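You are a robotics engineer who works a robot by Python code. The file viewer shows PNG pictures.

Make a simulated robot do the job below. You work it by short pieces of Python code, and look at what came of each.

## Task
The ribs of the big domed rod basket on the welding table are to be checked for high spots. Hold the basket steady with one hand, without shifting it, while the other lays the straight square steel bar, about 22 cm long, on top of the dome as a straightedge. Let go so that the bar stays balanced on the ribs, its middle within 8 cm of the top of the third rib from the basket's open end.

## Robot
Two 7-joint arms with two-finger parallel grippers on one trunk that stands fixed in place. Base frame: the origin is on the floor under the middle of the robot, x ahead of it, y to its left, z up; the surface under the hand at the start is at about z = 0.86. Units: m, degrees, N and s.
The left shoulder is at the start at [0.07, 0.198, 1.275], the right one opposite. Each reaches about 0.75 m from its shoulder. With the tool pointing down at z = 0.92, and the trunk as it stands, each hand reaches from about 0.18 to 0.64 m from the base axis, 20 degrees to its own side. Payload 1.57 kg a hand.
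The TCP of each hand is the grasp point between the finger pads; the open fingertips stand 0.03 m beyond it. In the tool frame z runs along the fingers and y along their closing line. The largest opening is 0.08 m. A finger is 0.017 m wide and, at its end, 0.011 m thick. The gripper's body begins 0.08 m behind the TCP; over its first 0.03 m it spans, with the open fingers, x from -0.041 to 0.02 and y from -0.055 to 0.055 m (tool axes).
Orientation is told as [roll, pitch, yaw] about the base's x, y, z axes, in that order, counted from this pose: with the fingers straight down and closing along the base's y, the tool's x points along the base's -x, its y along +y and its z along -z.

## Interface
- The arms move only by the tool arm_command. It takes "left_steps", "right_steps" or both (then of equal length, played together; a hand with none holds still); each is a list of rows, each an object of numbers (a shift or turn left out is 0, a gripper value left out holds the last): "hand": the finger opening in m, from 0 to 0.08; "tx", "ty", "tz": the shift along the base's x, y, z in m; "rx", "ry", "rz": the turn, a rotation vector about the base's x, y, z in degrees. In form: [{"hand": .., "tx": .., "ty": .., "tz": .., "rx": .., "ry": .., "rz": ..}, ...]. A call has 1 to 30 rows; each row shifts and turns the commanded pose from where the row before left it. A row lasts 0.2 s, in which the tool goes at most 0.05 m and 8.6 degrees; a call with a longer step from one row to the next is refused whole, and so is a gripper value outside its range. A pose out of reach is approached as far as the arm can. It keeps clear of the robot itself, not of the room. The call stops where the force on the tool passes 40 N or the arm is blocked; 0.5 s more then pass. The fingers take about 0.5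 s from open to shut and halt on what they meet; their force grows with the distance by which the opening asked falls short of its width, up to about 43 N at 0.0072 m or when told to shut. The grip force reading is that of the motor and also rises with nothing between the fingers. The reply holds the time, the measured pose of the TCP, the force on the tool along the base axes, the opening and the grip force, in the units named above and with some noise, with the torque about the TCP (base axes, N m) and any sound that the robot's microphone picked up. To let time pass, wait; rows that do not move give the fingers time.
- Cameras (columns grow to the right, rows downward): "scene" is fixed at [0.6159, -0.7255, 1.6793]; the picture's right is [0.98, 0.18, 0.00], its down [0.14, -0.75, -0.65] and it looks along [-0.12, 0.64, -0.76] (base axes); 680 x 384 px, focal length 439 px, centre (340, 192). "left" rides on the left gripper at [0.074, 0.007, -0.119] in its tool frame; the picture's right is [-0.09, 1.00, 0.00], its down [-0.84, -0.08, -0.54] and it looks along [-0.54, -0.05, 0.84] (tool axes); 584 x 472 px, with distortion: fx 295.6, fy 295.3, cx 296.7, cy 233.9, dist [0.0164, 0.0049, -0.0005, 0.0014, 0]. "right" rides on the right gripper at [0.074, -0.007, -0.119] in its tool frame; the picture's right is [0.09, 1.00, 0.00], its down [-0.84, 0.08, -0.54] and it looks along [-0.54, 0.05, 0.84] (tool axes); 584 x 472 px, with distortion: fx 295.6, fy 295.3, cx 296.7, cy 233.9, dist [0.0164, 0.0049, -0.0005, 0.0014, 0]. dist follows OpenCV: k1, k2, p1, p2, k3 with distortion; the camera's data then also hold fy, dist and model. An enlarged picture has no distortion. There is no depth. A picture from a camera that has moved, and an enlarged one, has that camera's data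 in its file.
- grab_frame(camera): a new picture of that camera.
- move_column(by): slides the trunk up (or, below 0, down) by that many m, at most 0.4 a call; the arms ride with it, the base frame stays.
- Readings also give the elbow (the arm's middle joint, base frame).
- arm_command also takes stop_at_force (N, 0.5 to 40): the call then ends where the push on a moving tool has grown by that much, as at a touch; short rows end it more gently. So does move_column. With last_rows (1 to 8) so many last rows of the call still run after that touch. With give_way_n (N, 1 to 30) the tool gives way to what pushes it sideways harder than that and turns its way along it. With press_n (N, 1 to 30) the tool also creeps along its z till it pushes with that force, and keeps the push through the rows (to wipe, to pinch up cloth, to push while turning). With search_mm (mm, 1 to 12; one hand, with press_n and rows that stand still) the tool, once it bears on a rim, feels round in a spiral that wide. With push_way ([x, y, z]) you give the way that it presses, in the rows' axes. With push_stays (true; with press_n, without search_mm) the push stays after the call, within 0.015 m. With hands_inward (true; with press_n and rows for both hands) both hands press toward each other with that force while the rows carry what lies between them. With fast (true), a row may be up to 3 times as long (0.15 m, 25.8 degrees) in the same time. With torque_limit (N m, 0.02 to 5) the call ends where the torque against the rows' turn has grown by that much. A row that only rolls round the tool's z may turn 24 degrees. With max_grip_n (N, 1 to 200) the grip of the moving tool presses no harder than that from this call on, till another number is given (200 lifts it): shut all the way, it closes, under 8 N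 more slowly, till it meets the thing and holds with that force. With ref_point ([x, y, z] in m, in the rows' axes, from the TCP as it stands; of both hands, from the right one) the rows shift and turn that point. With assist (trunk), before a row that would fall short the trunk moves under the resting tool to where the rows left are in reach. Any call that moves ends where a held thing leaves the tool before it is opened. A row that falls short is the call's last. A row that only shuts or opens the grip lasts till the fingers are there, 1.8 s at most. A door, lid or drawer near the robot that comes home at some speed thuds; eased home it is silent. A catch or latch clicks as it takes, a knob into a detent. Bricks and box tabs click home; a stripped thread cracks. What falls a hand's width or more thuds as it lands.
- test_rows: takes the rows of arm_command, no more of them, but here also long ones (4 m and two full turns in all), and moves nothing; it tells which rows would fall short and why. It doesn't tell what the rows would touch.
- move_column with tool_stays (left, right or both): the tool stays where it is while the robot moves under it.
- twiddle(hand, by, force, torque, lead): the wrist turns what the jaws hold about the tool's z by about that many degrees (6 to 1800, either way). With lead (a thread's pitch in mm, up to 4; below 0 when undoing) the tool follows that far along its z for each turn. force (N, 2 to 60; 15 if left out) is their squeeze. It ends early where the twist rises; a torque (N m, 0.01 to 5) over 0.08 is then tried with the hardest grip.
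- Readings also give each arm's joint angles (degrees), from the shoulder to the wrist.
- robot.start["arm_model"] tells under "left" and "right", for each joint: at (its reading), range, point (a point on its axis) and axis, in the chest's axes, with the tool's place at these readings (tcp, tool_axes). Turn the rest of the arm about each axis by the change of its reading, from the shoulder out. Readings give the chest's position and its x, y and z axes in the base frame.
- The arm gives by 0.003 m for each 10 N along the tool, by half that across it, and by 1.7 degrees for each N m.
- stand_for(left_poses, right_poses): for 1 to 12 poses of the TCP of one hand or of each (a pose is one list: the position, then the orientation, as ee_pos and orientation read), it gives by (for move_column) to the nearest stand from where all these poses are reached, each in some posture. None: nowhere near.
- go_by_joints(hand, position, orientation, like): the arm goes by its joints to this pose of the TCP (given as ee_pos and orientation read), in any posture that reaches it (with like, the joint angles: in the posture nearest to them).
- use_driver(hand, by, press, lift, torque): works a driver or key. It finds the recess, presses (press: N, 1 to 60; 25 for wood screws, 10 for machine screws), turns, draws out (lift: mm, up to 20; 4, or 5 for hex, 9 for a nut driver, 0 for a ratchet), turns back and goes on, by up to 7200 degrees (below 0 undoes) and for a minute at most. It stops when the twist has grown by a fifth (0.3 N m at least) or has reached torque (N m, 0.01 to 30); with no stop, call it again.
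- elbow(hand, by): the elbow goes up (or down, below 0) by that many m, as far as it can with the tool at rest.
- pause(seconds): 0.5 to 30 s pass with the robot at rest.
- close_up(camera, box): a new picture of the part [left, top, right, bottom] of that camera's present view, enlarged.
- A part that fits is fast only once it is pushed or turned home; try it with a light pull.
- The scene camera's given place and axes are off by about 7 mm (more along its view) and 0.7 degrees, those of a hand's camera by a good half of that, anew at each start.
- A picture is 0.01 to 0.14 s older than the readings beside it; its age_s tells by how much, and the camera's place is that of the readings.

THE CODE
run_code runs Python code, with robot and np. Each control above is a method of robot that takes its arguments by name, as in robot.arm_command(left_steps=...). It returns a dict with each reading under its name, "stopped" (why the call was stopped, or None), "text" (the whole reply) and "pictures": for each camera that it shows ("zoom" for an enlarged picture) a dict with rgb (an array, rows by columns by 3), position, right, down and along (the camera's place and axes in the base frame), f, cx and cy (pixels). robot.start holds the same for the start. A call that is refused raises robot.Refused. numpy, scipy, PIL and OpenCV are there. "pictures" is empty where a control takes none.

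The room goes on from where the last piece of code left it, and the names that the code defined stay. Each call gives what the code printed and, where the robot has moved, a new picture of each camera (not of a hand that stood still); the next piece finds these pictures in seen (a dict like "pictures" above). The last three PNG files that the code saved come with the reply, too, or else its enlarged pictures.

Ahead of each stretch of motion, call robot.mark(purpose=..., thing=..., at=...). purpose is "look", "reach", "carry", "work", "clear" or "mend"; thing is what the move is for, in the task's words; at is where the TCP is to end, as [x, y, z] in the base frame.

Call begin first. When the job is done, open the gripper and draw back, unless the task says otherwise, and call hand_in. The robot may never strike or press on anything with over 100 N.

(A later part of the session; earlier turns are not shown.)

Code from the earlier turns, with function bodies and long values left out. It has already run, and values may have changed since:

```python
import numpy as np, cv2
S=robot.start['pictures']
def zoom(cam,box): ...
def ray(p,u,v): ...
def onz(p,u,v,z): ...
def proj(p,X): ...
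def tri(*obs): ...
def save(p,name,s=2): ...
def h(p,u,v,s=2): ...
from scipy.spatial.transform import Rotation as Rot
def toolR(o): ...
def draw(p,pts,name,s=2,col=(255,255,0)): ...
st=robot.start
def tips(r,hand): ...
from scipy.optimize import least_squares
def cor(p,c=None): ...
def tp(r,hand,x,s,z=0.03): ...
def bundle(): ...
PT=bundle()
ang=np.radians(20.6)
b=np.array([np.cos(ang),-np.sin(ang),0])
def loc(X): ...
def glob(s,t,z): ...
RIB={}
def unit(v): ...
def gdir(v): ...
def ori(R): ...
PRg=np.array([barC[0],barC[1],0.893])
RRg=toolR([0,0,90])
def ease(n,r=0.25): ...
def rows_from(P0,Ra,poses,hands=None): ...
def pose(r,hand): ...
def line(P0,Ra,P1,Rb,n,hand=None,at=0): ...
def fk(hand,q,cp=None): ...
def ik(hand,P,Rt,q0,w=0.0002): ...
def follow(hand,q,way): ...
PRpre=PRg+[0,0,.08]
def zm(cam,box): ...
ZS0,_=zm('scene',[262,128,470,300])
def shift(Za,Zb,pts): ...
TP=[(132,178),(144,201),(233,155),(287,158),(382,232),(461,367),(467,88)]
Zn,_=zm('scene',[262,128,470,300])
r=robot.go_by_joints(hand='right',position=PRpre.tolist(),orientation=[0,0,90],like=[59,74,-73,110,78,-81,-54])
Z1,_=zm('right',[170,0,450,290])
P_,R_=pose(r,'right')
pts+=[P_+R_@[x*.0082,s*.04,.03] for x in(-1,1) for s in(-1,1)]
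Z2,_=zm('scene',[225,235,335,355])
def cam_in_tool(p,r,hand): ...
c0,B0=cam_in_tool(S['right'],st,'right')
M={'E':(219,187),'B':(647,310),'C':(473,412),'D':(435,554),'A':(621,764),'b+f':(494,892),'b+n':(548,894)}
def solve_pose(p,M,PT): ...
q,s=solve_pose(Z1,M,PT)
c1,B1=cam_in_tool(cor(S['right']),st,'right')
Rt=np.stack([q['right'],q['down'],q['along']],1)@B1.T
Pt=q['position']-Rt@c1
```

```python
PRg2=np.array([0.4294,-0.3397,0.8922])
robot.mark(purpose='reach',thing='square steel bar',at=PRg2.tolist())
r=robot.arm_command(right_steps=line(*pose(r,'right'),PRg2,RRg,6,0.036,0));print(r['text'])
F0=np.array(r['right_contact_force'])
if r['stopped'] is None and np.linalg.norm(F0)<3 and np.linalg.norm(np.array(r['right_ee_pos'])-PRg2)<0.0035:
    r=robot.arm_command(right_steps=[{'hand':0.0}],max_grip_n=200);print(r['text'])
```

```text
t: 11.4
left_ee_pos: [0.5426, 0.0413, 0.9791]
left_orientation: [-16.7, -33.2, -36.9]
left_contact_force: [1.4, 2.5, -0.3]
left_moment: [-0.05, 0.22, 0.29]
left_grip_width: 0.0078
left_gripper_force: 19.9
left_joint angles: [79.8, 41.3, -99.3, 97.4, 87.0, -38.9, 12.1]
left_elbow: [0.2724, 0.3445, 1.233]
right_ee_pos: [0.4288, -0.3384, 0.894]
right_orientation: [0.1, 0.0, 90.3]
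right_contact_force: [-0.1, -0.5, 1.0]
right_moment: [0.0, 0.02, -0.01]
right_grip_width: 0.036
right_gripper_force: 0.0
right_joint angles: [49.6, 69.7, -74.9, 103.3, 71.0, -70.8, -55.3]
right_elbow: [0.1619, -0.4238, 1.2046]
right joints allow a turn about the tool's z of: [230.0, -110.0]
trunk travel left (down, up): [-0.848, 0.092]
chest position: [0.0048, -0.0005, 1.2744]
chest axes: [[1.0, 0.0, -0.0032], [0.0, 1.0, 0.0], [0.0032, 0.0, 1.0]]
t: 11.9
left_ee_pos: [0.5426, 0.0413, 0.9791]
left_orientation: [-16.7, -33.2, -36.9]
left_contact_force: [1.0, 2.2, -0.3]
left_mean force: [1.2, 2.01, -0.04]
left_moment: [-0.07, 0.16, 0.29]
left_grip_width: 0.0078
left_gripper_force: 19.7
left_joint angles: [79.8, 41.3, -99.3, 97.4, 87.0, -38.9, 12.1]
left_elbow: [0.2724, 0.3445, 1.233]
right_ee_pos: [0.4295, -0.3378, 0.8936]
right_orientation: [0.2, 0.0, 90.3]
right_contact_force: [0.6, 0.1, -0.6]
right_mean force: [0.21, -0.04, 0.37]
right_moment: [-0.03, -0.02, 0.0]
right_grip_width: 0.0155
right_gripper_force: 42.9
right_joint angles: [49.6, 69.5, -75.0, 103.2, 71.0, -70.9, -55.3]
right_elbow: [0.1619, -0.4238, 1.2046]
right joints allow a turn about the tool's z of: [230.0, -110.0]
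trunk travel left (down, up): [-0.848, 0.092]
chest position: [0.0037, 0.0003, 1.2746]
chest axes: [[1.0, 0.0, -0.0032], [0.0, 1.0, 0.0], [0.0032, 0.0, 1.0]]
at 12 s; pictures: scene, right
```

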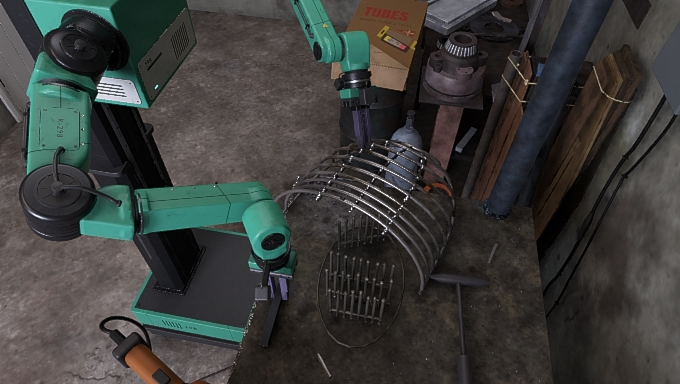

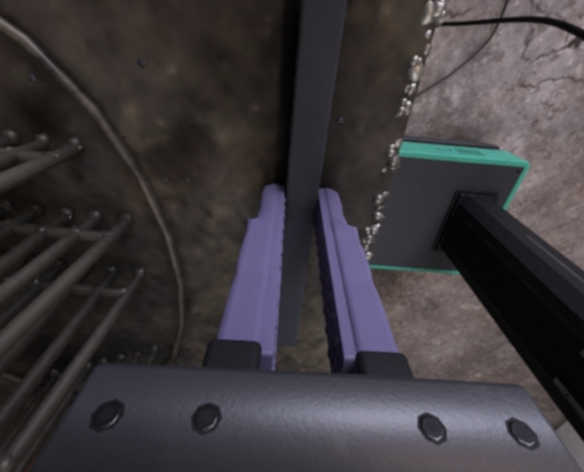

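```python
rg=r
ZG_S,_=zm('scene',[235,255,325,355]);save(ZG_S,'a.png')
ZG_R,_=zm('right',[100,0,520,350]);save(ZG_R,'b.png')
P0,Rg0=pose(r,'right')
RRpl=Rot.from_rotvec([0,0,-ang]).as_matrix()@Rg0
dz=P0[2]-0.860
PRpl=glob(0.001,0.068,1.024+dz)-[0.0015,0.0005,0]
PRab=PRpl+[0,0,.022]
def bez(C,n,Ra,Rb,r0=0.3):
    from scipy.special import comb
    u=np.linspace(0,1,400);k=len(C)-1
    X=sum(comb(k,i)*((1-u)**(k-i)*u**i)[:,None]*np.array(C[i]) for i in range(k+1))
    L=np.r_[0,np.cumsum(np.linalg.norm(np.diff(X,axis=0),axis=1))];L/=L[-1]
    w=Rot.from_matrix(Rb@Ra.T).as_rotvec();out=[]
    for s in ease(n):
        t=np.clip((s-r0)/(1-r0),0,1)
        out.append((np.array([np.interp(s,L,X[:,j]) for j in range(3)]),Rot.from_rotvec(w*t).as_matrix()@Ra))
    return out
ps=bez([P0,P0+[0,0,.16],P0+[0.015,0.0,.25],PRab+[-.02,-.03,.035],PRab],15,Rg0,RRpl)
bask=np.array([glob(s,t,np.interp(s,P[:,0],P[:,2])) for t,P in RIB.values() for s in np.linspace(P[0,0],P[-1,0],40)]+[PT[k] for k in('s1end','s2end','s3end','rib1end')])
for P,R in ps:
    bp=np.array([P+R@[x,0,dz-.008] for x in np.linspace(-.11,.11,23)])
    print(P.round(3),round(np.linalg.norm(bp[:,None]-bask[None],axis=2).min()-.012,3))
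rows=rows_from(P0,Rg0,ps)
print(robot.test_rows(right_steps=rows+[{'tz':-.025},{'tz':.08}])['text'])
```

```text
[ 0.43  -0.338  0.898] 0.102
[ 0.43  -0.338  0.912] 0.101
[ 0.43  -0.338  0.936] 0.092
[ 0.432 -0.337  0.968] 0.074
[ 0.435 -0.334  1.003] 0.053
[ 0.442 -0.327  1.037] 0.032
[ 0.453 -0.314  1.067] 0.028
[ 0.469 -0.293  1.09 ] 0.042
[ 0.489 -0.267  1.103] 0.048
[ 0.509 -0.239  1.108] 0.051
[ 0.529 -0.21   1.105] 0.047
[ 0.547 -0.184  1.098] 0.04
[ 0.559 -0.165  1.09 ] 0.031
[ 0.566 -0.155  1.083] 0.024
[ 0.568 -0.152  1.08 ] 0.021
every row is in reach
at 12 s; pictures: scene, a.png, b.png
```

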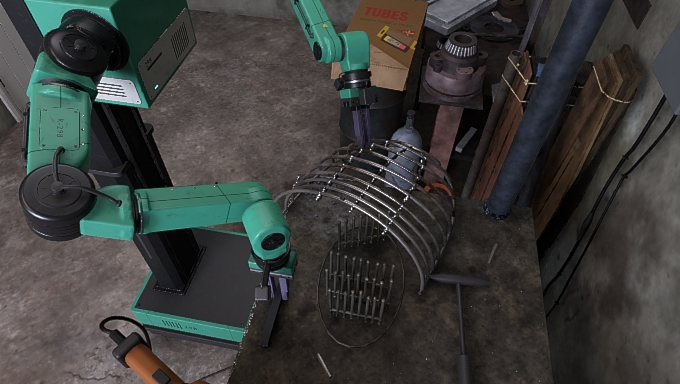

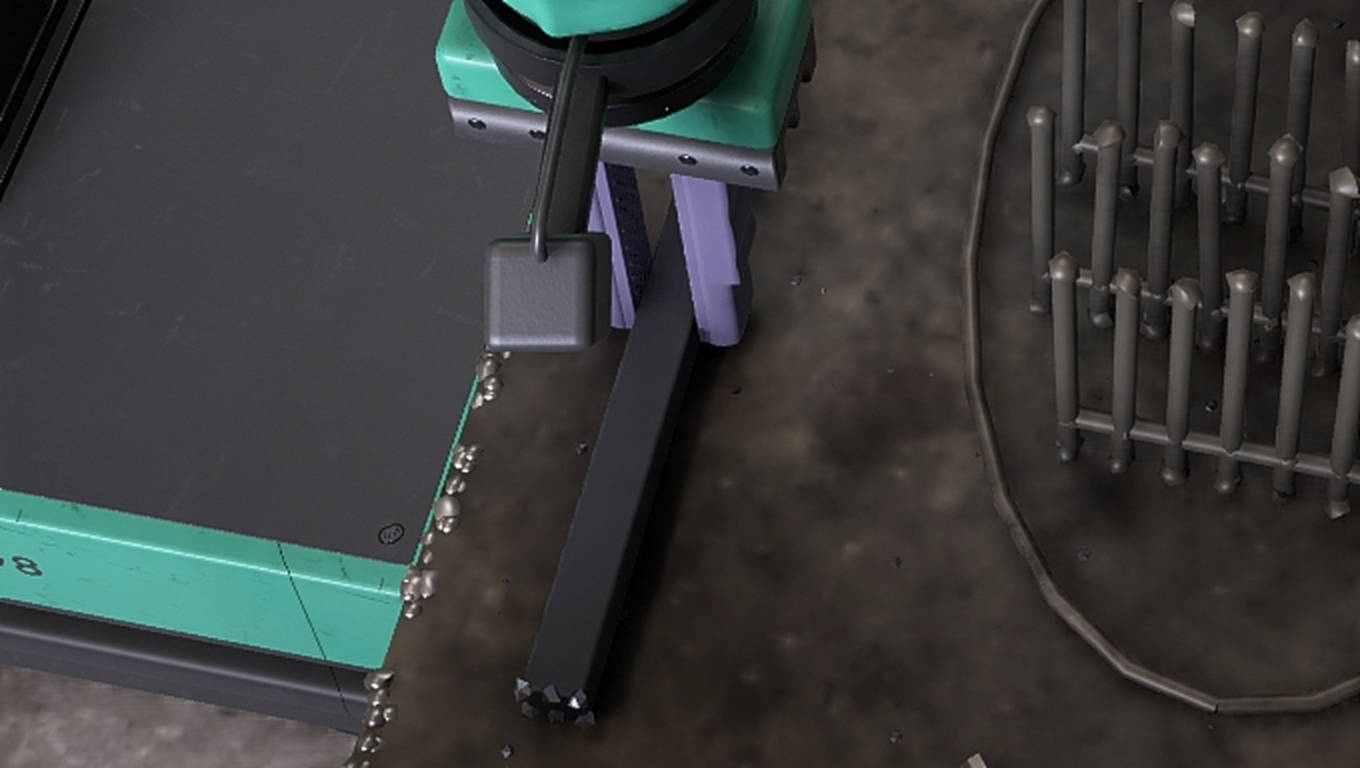

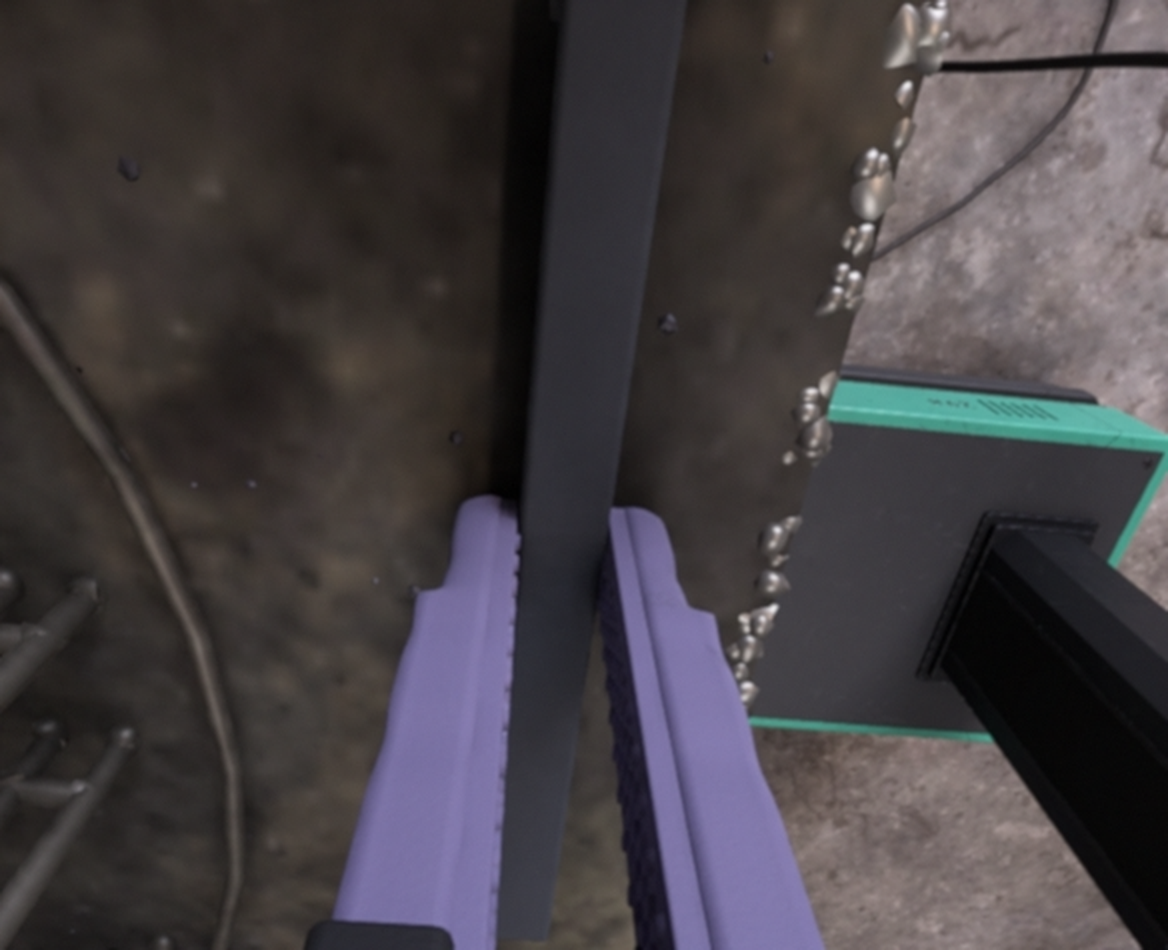

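```python
robot.mark(purpose='carry',thing='square steel bar',at=PRpl.tolist())
r=robot.arm_command(right_steps=rows);print(r['text'])
```

```text
t: 15.4
left_ee_pos: [0.5426, 0.0413, 0.9791]
left_orientation: [-16.8, -33.2, -36.8]
left_contact_force: [0.6, 1.5, 0.1]
left_moment: [-0.06, 0.16, 0.31]
left_grip_width: 0.0078
left_gripper_force: 20.2
left_joint angles: [79.7, 41.4, -99.4, 97.7, 86.7, -38.7, 12.3]
left_elbow: [0.2699, 0.3433, 1.2378]
right_ee_pos: [0.5679, -0.1534, 1.0785]
right_orientation: [0.0, -0.1, 69.7]
right_contact_force: [1.0, -0.5, -5.1]
right_moment: [0.02, -0.04, -0.02]
right_grip_width: 0.0156
right_gripper_force: 43.1
right_joint angles: [78.3, 26.7, -68.8, 74.0, 75.2, -101.8, -25.9]
right_elbow: [0.3004, -0.2859, 1.234]
right joints allow a turn about the tool's z of: [200.0, -140.0]
trunk travel left (down, up): [-0.848, 0.092]
chest position: [0.0051, 0.0009, 1.2743]
chest axes: [[1.0, 0.0, -0.0041], [0.0, 1.0, -0.0002], [0.0041, 0.0002, 1.0]]
at 15 s; pictures: scene, right
```

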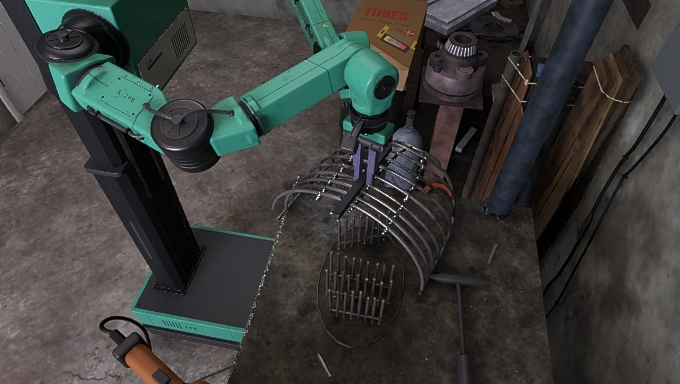

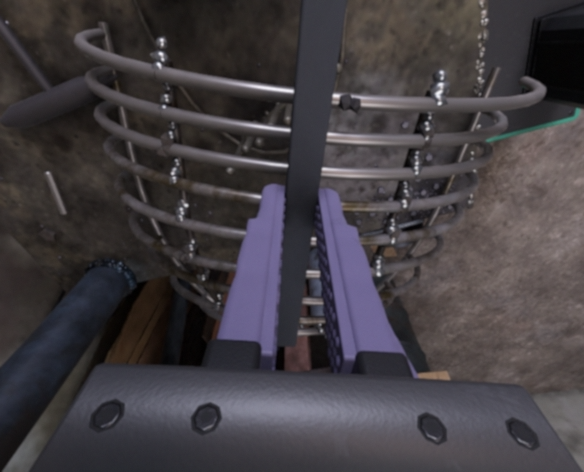

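```python
ra=r
ZA_R,_=zm('right',[100,0,520,350]);ZA_S,_=zm('scene',[295,135,435,235]);ZA_L,_=zm('left',[40,200,340,400])
P_,R_=pose(r,'right')
rp=np.array([glob(*p) for i in range(1,8) for p in RIB[i][1]]+[PT[k] for k in('s1end','s2end','s3end','blob')])
bp=np.array([P_+R_@[x,y,dz-.016] for x in(-.108,.108) for y in(-.008,.008)])
draw(cor(ZA_R),np.r_[rp,bp],'a.png');draw(cor(ZA_S),np.r_[rp,bp],'b.png');save(ZA_L,'c.png')
```

```text
at 15 s; pictures: a.png, b.png, c.png
```

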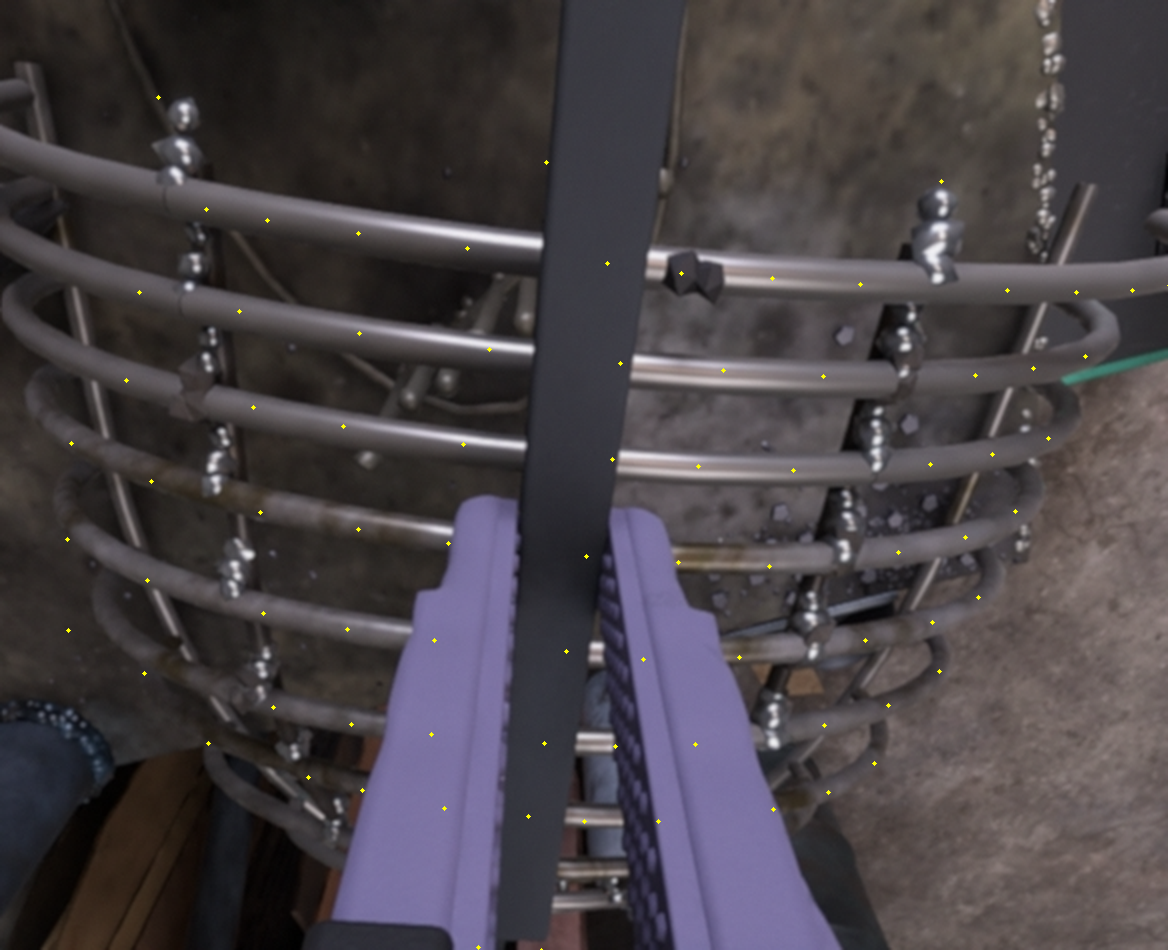

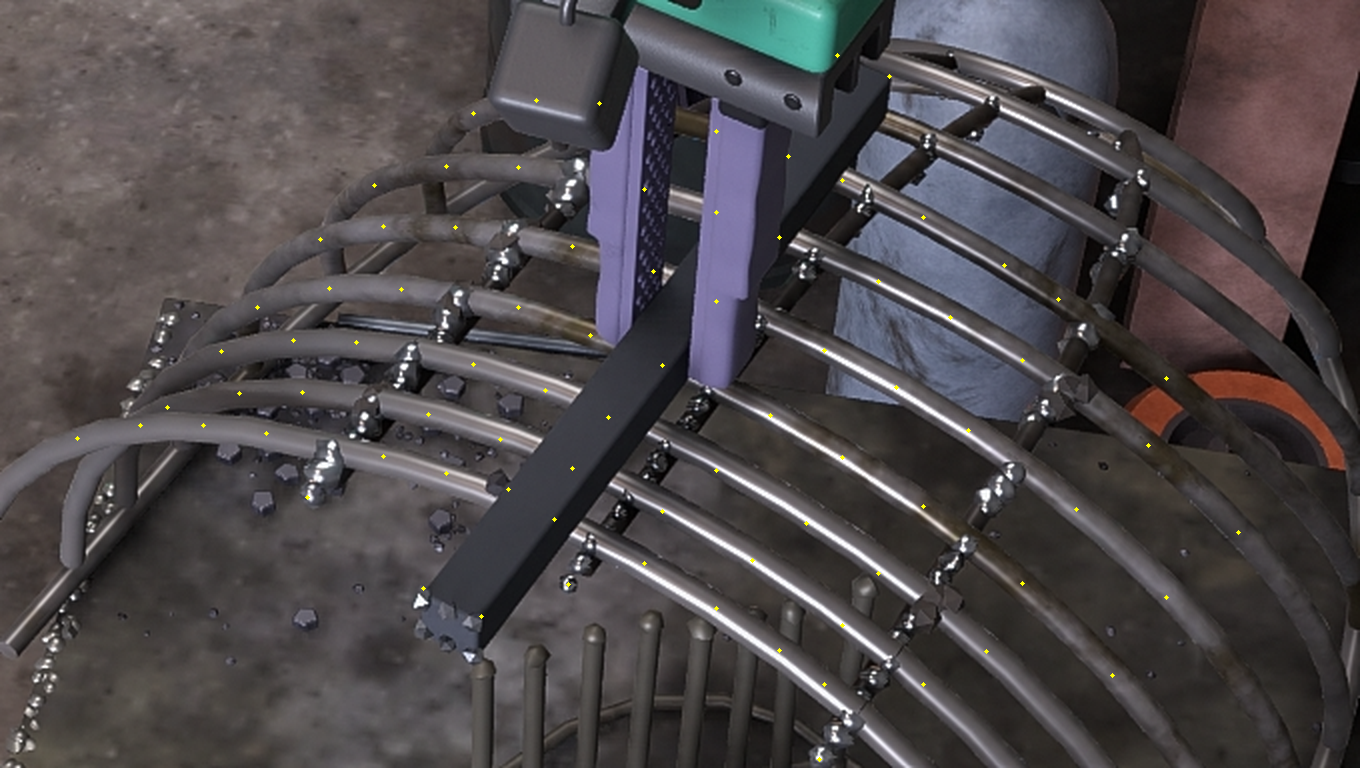

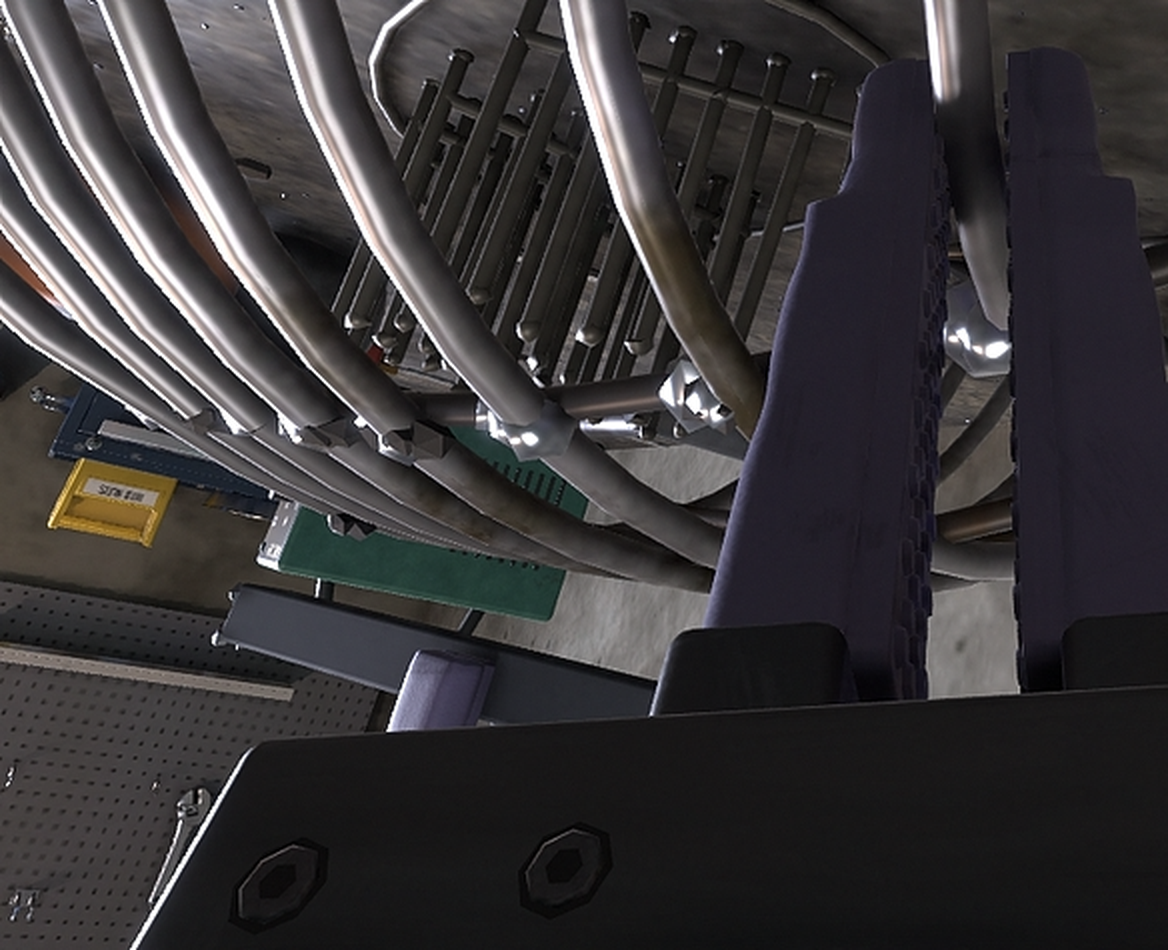

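```python
robot.mark(purpose='carry',thing='square steel bar',at=PRpl.tolist())
rows=[{'tz':-z} for z in [.004,.005,.004,.003,.002]+[.001]*10]
r=robot.arm_command(right_steps=rows,stop_at_force=2.5);print(r['text'])
Zc,_=zm('left',[40,270,260,410]);save(Zc,'c.png')
```

```text
t: 17.6
left_ee_pos: [0.5426, 0.0413, 0.9791]
left_orientation: [-17.1, -33.1, -36.4]
left_contact_force: [1.8, 0.8, 0.6]
left_moment: [-0.07, 0.18, 0.24]
left_grip_width: 0.0078
left_gripper_force: 19.7
left_joint angles: [79.7, 41.4, -99.3, 97.6, 86.8, -38.7, 12.8]
left_elbow: [0.2699, 0.3433, 1.2378]
right_ee_pos: [0.5679, -0.1543, 1.0583]
right_orientation: [0.0, -0.1, 69.7]
right_contact_force: [-0.7, 0.3, -2.5]
right_moment: [-0.01, 0.02, -0.03]
right_grip_width: 0.0156
right_gripper_force: 42.7
right_joint angles: [76.3, 26.8, -69.5, 73.9, 74.0, -99.7, -26.3]
right_elbow: [0.2994, -0.2886, 1.2298]
right joints allow a turn about the tool's z of: [210.0, -140.0]
trunk travel left (down, up): [-0.848, 0.092]
chest position: [0.005, 0.0009, 1.2744]
chest axes: [[1.0, 0.0, -0.004], [0.0, 1.0, -0.0002], [0.004, 0.0002, 1.0]]
stopped in row 9 (right hand): the force on the tool changed by as much as was asked; the commanded pose now lies on the row's line, as far along as the tool got
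at 18 s; pictures: scene, right, c.png
```

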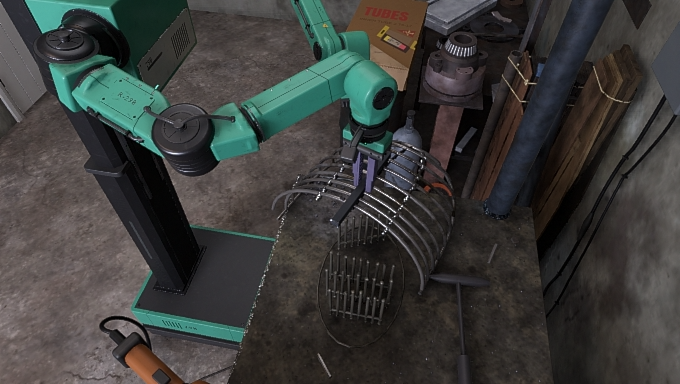

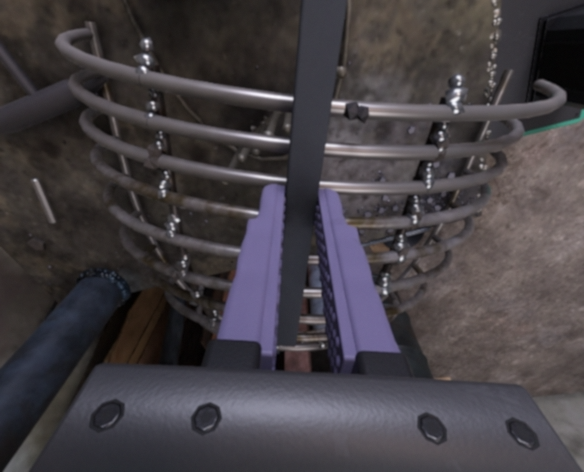

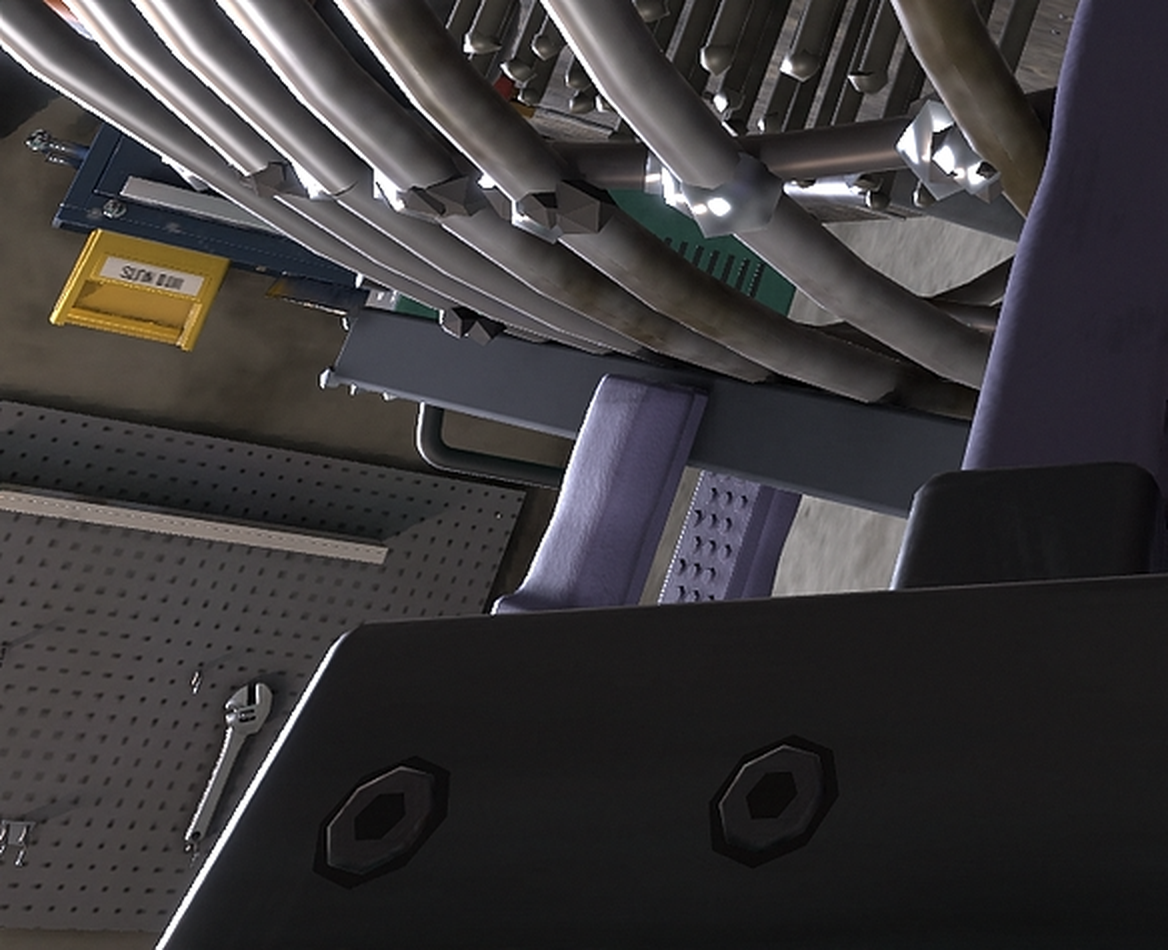

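```python
P_,R_=pose(r,'right')
PRup=P_+[0,0,.075]-0.03*b
robot.mark(purpose='clear',thing='square steel bar',at=PRup.tolist())
r=robot.arm_command(right_steps=[{'tz':-.0007},{'hand':0.02},{'hand':0.03},{'hand':0.042}]);print(r['text'])
Zc2,_=zm('left',[40,270,260,410]);save(Zc2,'c.png')
```

```text
t: 19.1
left_ee_pos: [0.5426, 0.0413, 0.9791]
left_orientation: [-17.1, -33.1, -36.4]
left_contact_force: [1.4, 0.9, 0.7]
left_mean force: [1.63, 0.55, 0.2]
left_moment: [-0.08, 0.14, 0.26]
left_grip_width: 0.0078
left_gripper_force: 19.2
left_joint angles: [79.7, 41.4, -99.3, 97.5, 86.9, -38.8, 12.7]
left_elbow: [0.27, 0.3422, 1.2316]
right_ee_pos: [0.5678, -0.1524, 1.0574]
right_orientation: [0.2, 0.2, 69.9]
right_contact_force: [-1.1, -0.6, 0.6]
right_mean force: [0.42, 0.28, 0.06]
right_moment: [0.0, 0.01, 0.01]
right_grip_width: 0.0417
right_gripper_force: 0.1
right_joint angles: [76.4, 26.4, -69.6, 73.3, 73.9, -99.7, -26.4]
right_elbow: [0.2994, -0.2865, 1.2261]
right joints allow a turn about the tool's z of: [210.0, -140.0]
trunk travel left (down, up): [-0.848, 0.092]
chest position: [0.0047, 0.0009, 1.2744]
chest axes: [[1.0, 0.0, -0.0038], [0.0, 1.0, -0.0002], [0.0038, 0.0002, 1.0]]
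at 19 s; pictures: scene, right, c.png
```

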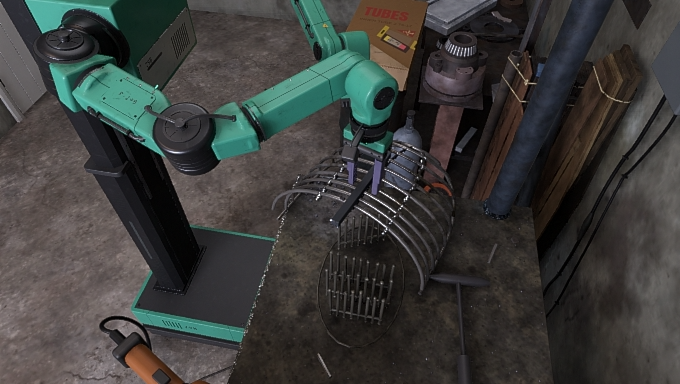

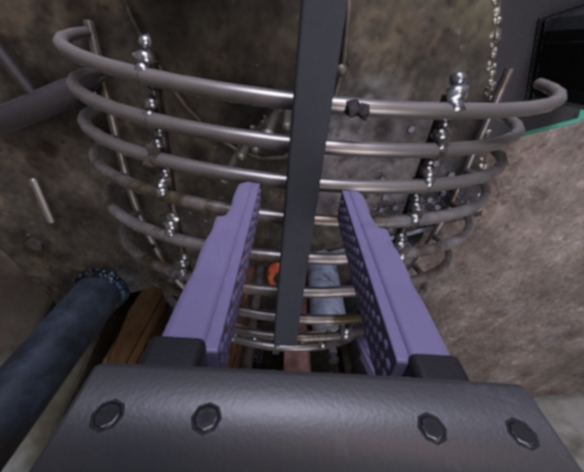

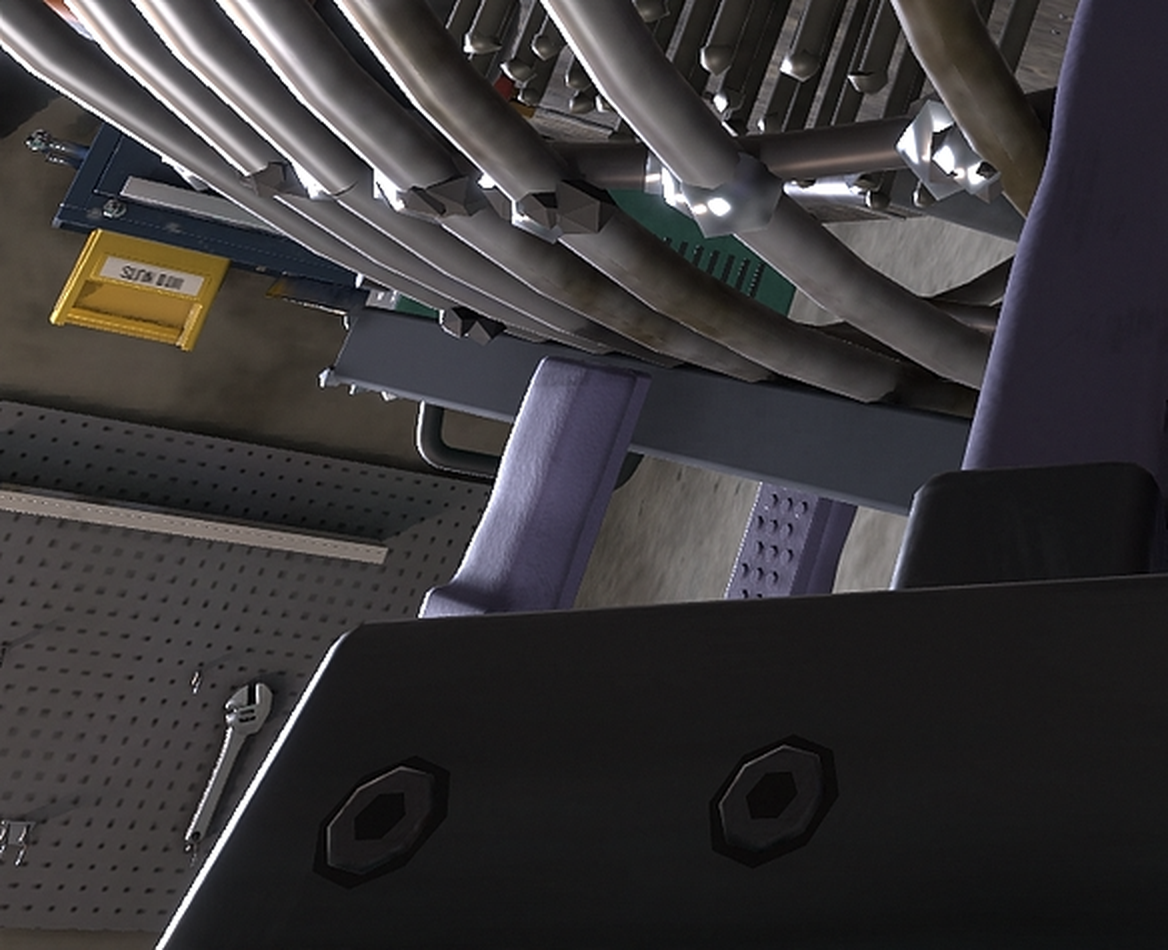

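```python
P_,R_=pose(r,'right');PRup=np.array([0.49,-0.25,1.17])
ps=bez([P_,P_+[0,0,.08],P_+[-.02,-.025,.11],PRup],8,R_,R_)
rows=rows_from(P_,R_,ps,[None,None,None,0.08]+[None]*4)
PL_,RL_=pose(r,'left');PLout=PL_-RL_[:,2]*0.13
rowsL=[{'hand':0.016},{'hand':0.03},{}]+line(PL_,RL_,PLout,RL_,7)
t1=robot.test_rows(right_steps=rows)['text'];t2=robot.test_rows(left_steps=rowsL)['text'];print(t1,t2)
if 'every row' in t1 and 'every row' in t2:
    robot.mark(purpose='clear',thing='square steel bar',at=PRup.tolist())
    r=robot.arm_command(right_steps=rows);print(r['stopped'],r['right_ee_pos'],r['left_contact_force'])
    if r['stopped'] is None:
        robot.mark(purpose='clear',thing='domed rod basket',at=PLout.tolist())
        r=robot.arm_command(left_steps=rowsL,max_grip_n=200);print(r['text'])
ZE,_=zm('scene',[262,128,470,300]);save(ZE,'a.png');print(shift(ZS0,ZE,TP))
```

```text
every row is in reach every row is in reach
None [0.4905, -0.2514, 1.171] [0.7, 0.4, 0.1]
t: 23.9
left_ee_pos: [0.5121, 0.1118, 1.0839]
left_orientation: [-16.7, -33.2, -36.8]
left_contact_force: [-0.5, 0.7, 0.2]
left_moment: [0.04, 0.02, 0.0]
left_grip_width: 0.0297
left_gripper_force: 0.1
left_joint angles: [90.6, 60.5, -92.9, 113.5, 98.8, -51.9, 7.5]
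left_elbow: [0.217, 0.4019, 1.2736]
right_ee_pos: [0.49, -0.2514, 1.1707]
right_orientation: [0.2, 0.2, 69.8]
right_contact_force: [0.1, 0.0, 0.3]
right_moment: [0.01, 0.0, 0.01]
right_grip_width: 0.0797
right_gripper_force: 0.0
right_joint angles: [92.8, 54.1, -73.4, 98.8, 94.6, -108.3, -24.1]
right_elbow: [0.2378, -0.3865, 1.2925]
left joints allow a turn about the tool's z of: [180.0, -160.0]
trunk travel left (down, up): [-0.848, 0.092]
chest position: [0.004, -0.0004, 1.2753]
chest axes: [[1.0, 0.0, -0.0029], [0.0, 1.0, 0.0002], [0.0029, -0.0002, 1.0]]
[[-0.3700000047683716, 0.46000000834465027], [-0.41999998688697815, 0.4399999976158142], [-0.4399999976158142, 0.4699999988079071], [25.559999465942383, 12.539999961853027], [-0.12999999523162842, 0.28999999165534973], [-0.03999999910593033, -0.03999999910593033], [-0.5799999833106995, -0.20000000298023224]]
at 24 s; pictures: scene, right, left, a.png
```

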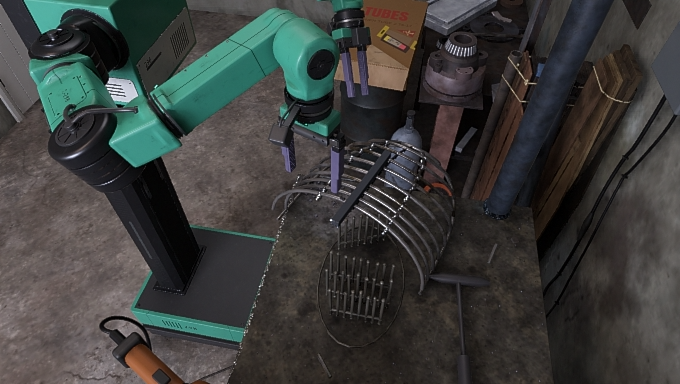

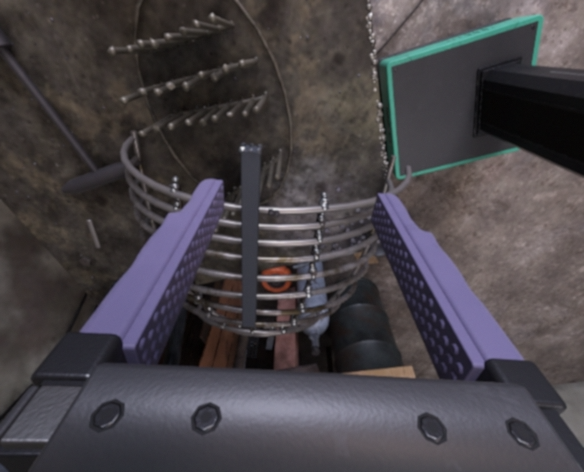

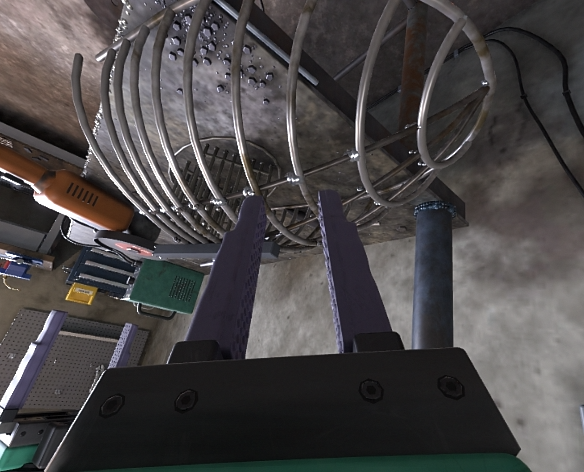

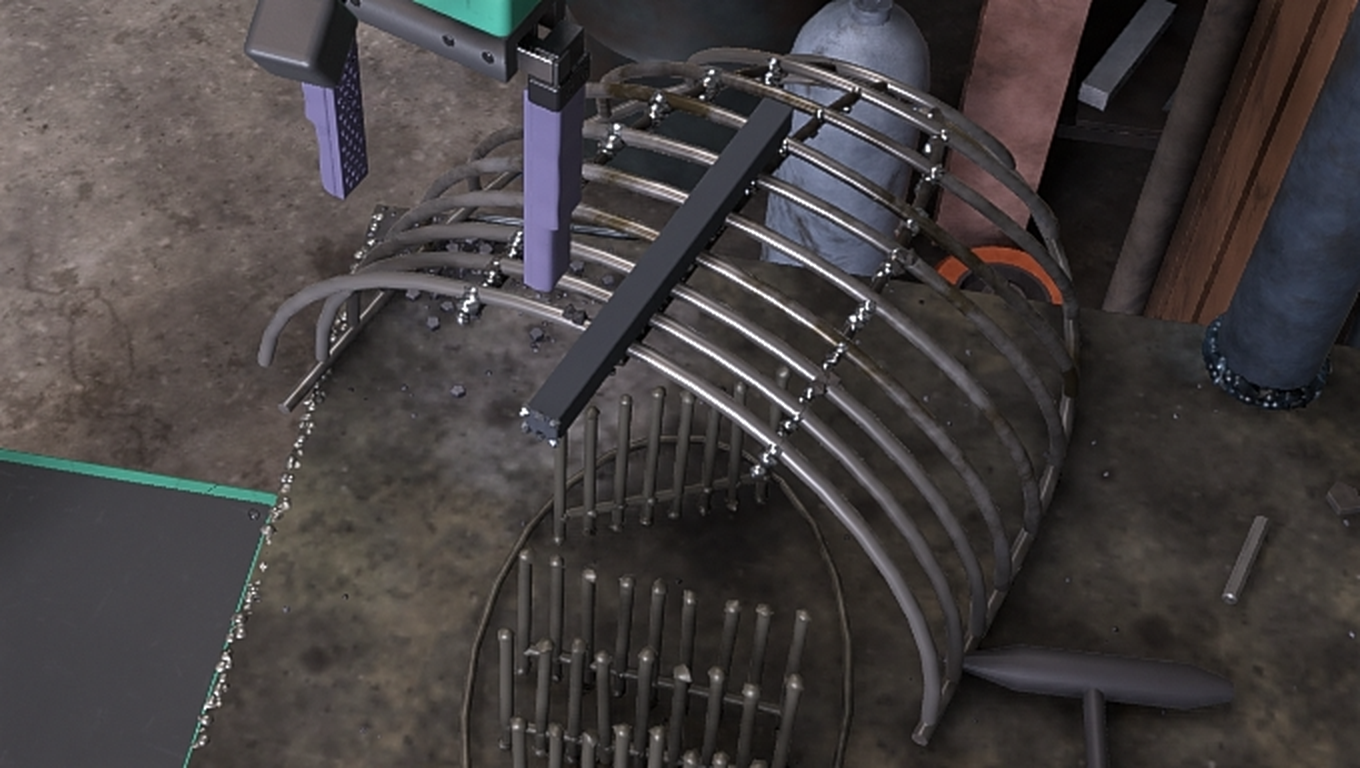

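```python
c=cor(ZE)
E=[onz(*h(c,*q),1.040) for q in [(526,405),(558,422),(762,98),(792,110)]]
mid=np.mean(E,0)-[0,0,.008];top3=glob(-0.003,0.0606,1.024)
print('length',np.linalg.norm((E[0]+E[1]-E[2]-E[3])/2),'middle',mid,'to rib 3 top',np.linalg.norm(mid-top3))
p=robot.pause(seconds=1.5)
ZE2,_=zm('scene',[262,128,470,300]);print(shift(ZE,ZE2,[(270,212),(388,54)]+TP))
```

```text
length 0.21537512353918536 middle [ 0.56760813 -0.15465476  1.032     ] to rib 3 top 0.00969642976308703
[[0.0, -0.009999999776482582], [0.0, -0.009999999776482582], [-0.009999999776482582, 0.019999999552965164], [0.0, 0.0], [0.0, 0.0], [-0.0, -0.0], [0.0, 0.0], [0.009999999776482582, -0.009999999776482582], [-0.009999999776482582, 0.0]]
at 25 s; pictures: scene, 068_zoom.png
```

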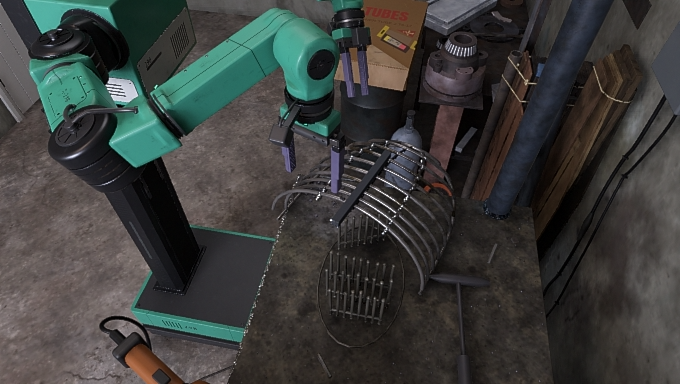

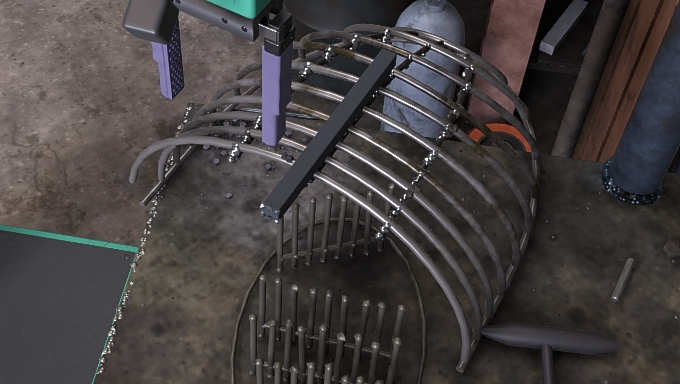

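Request:
hand_in()

```text
Handed in.
```

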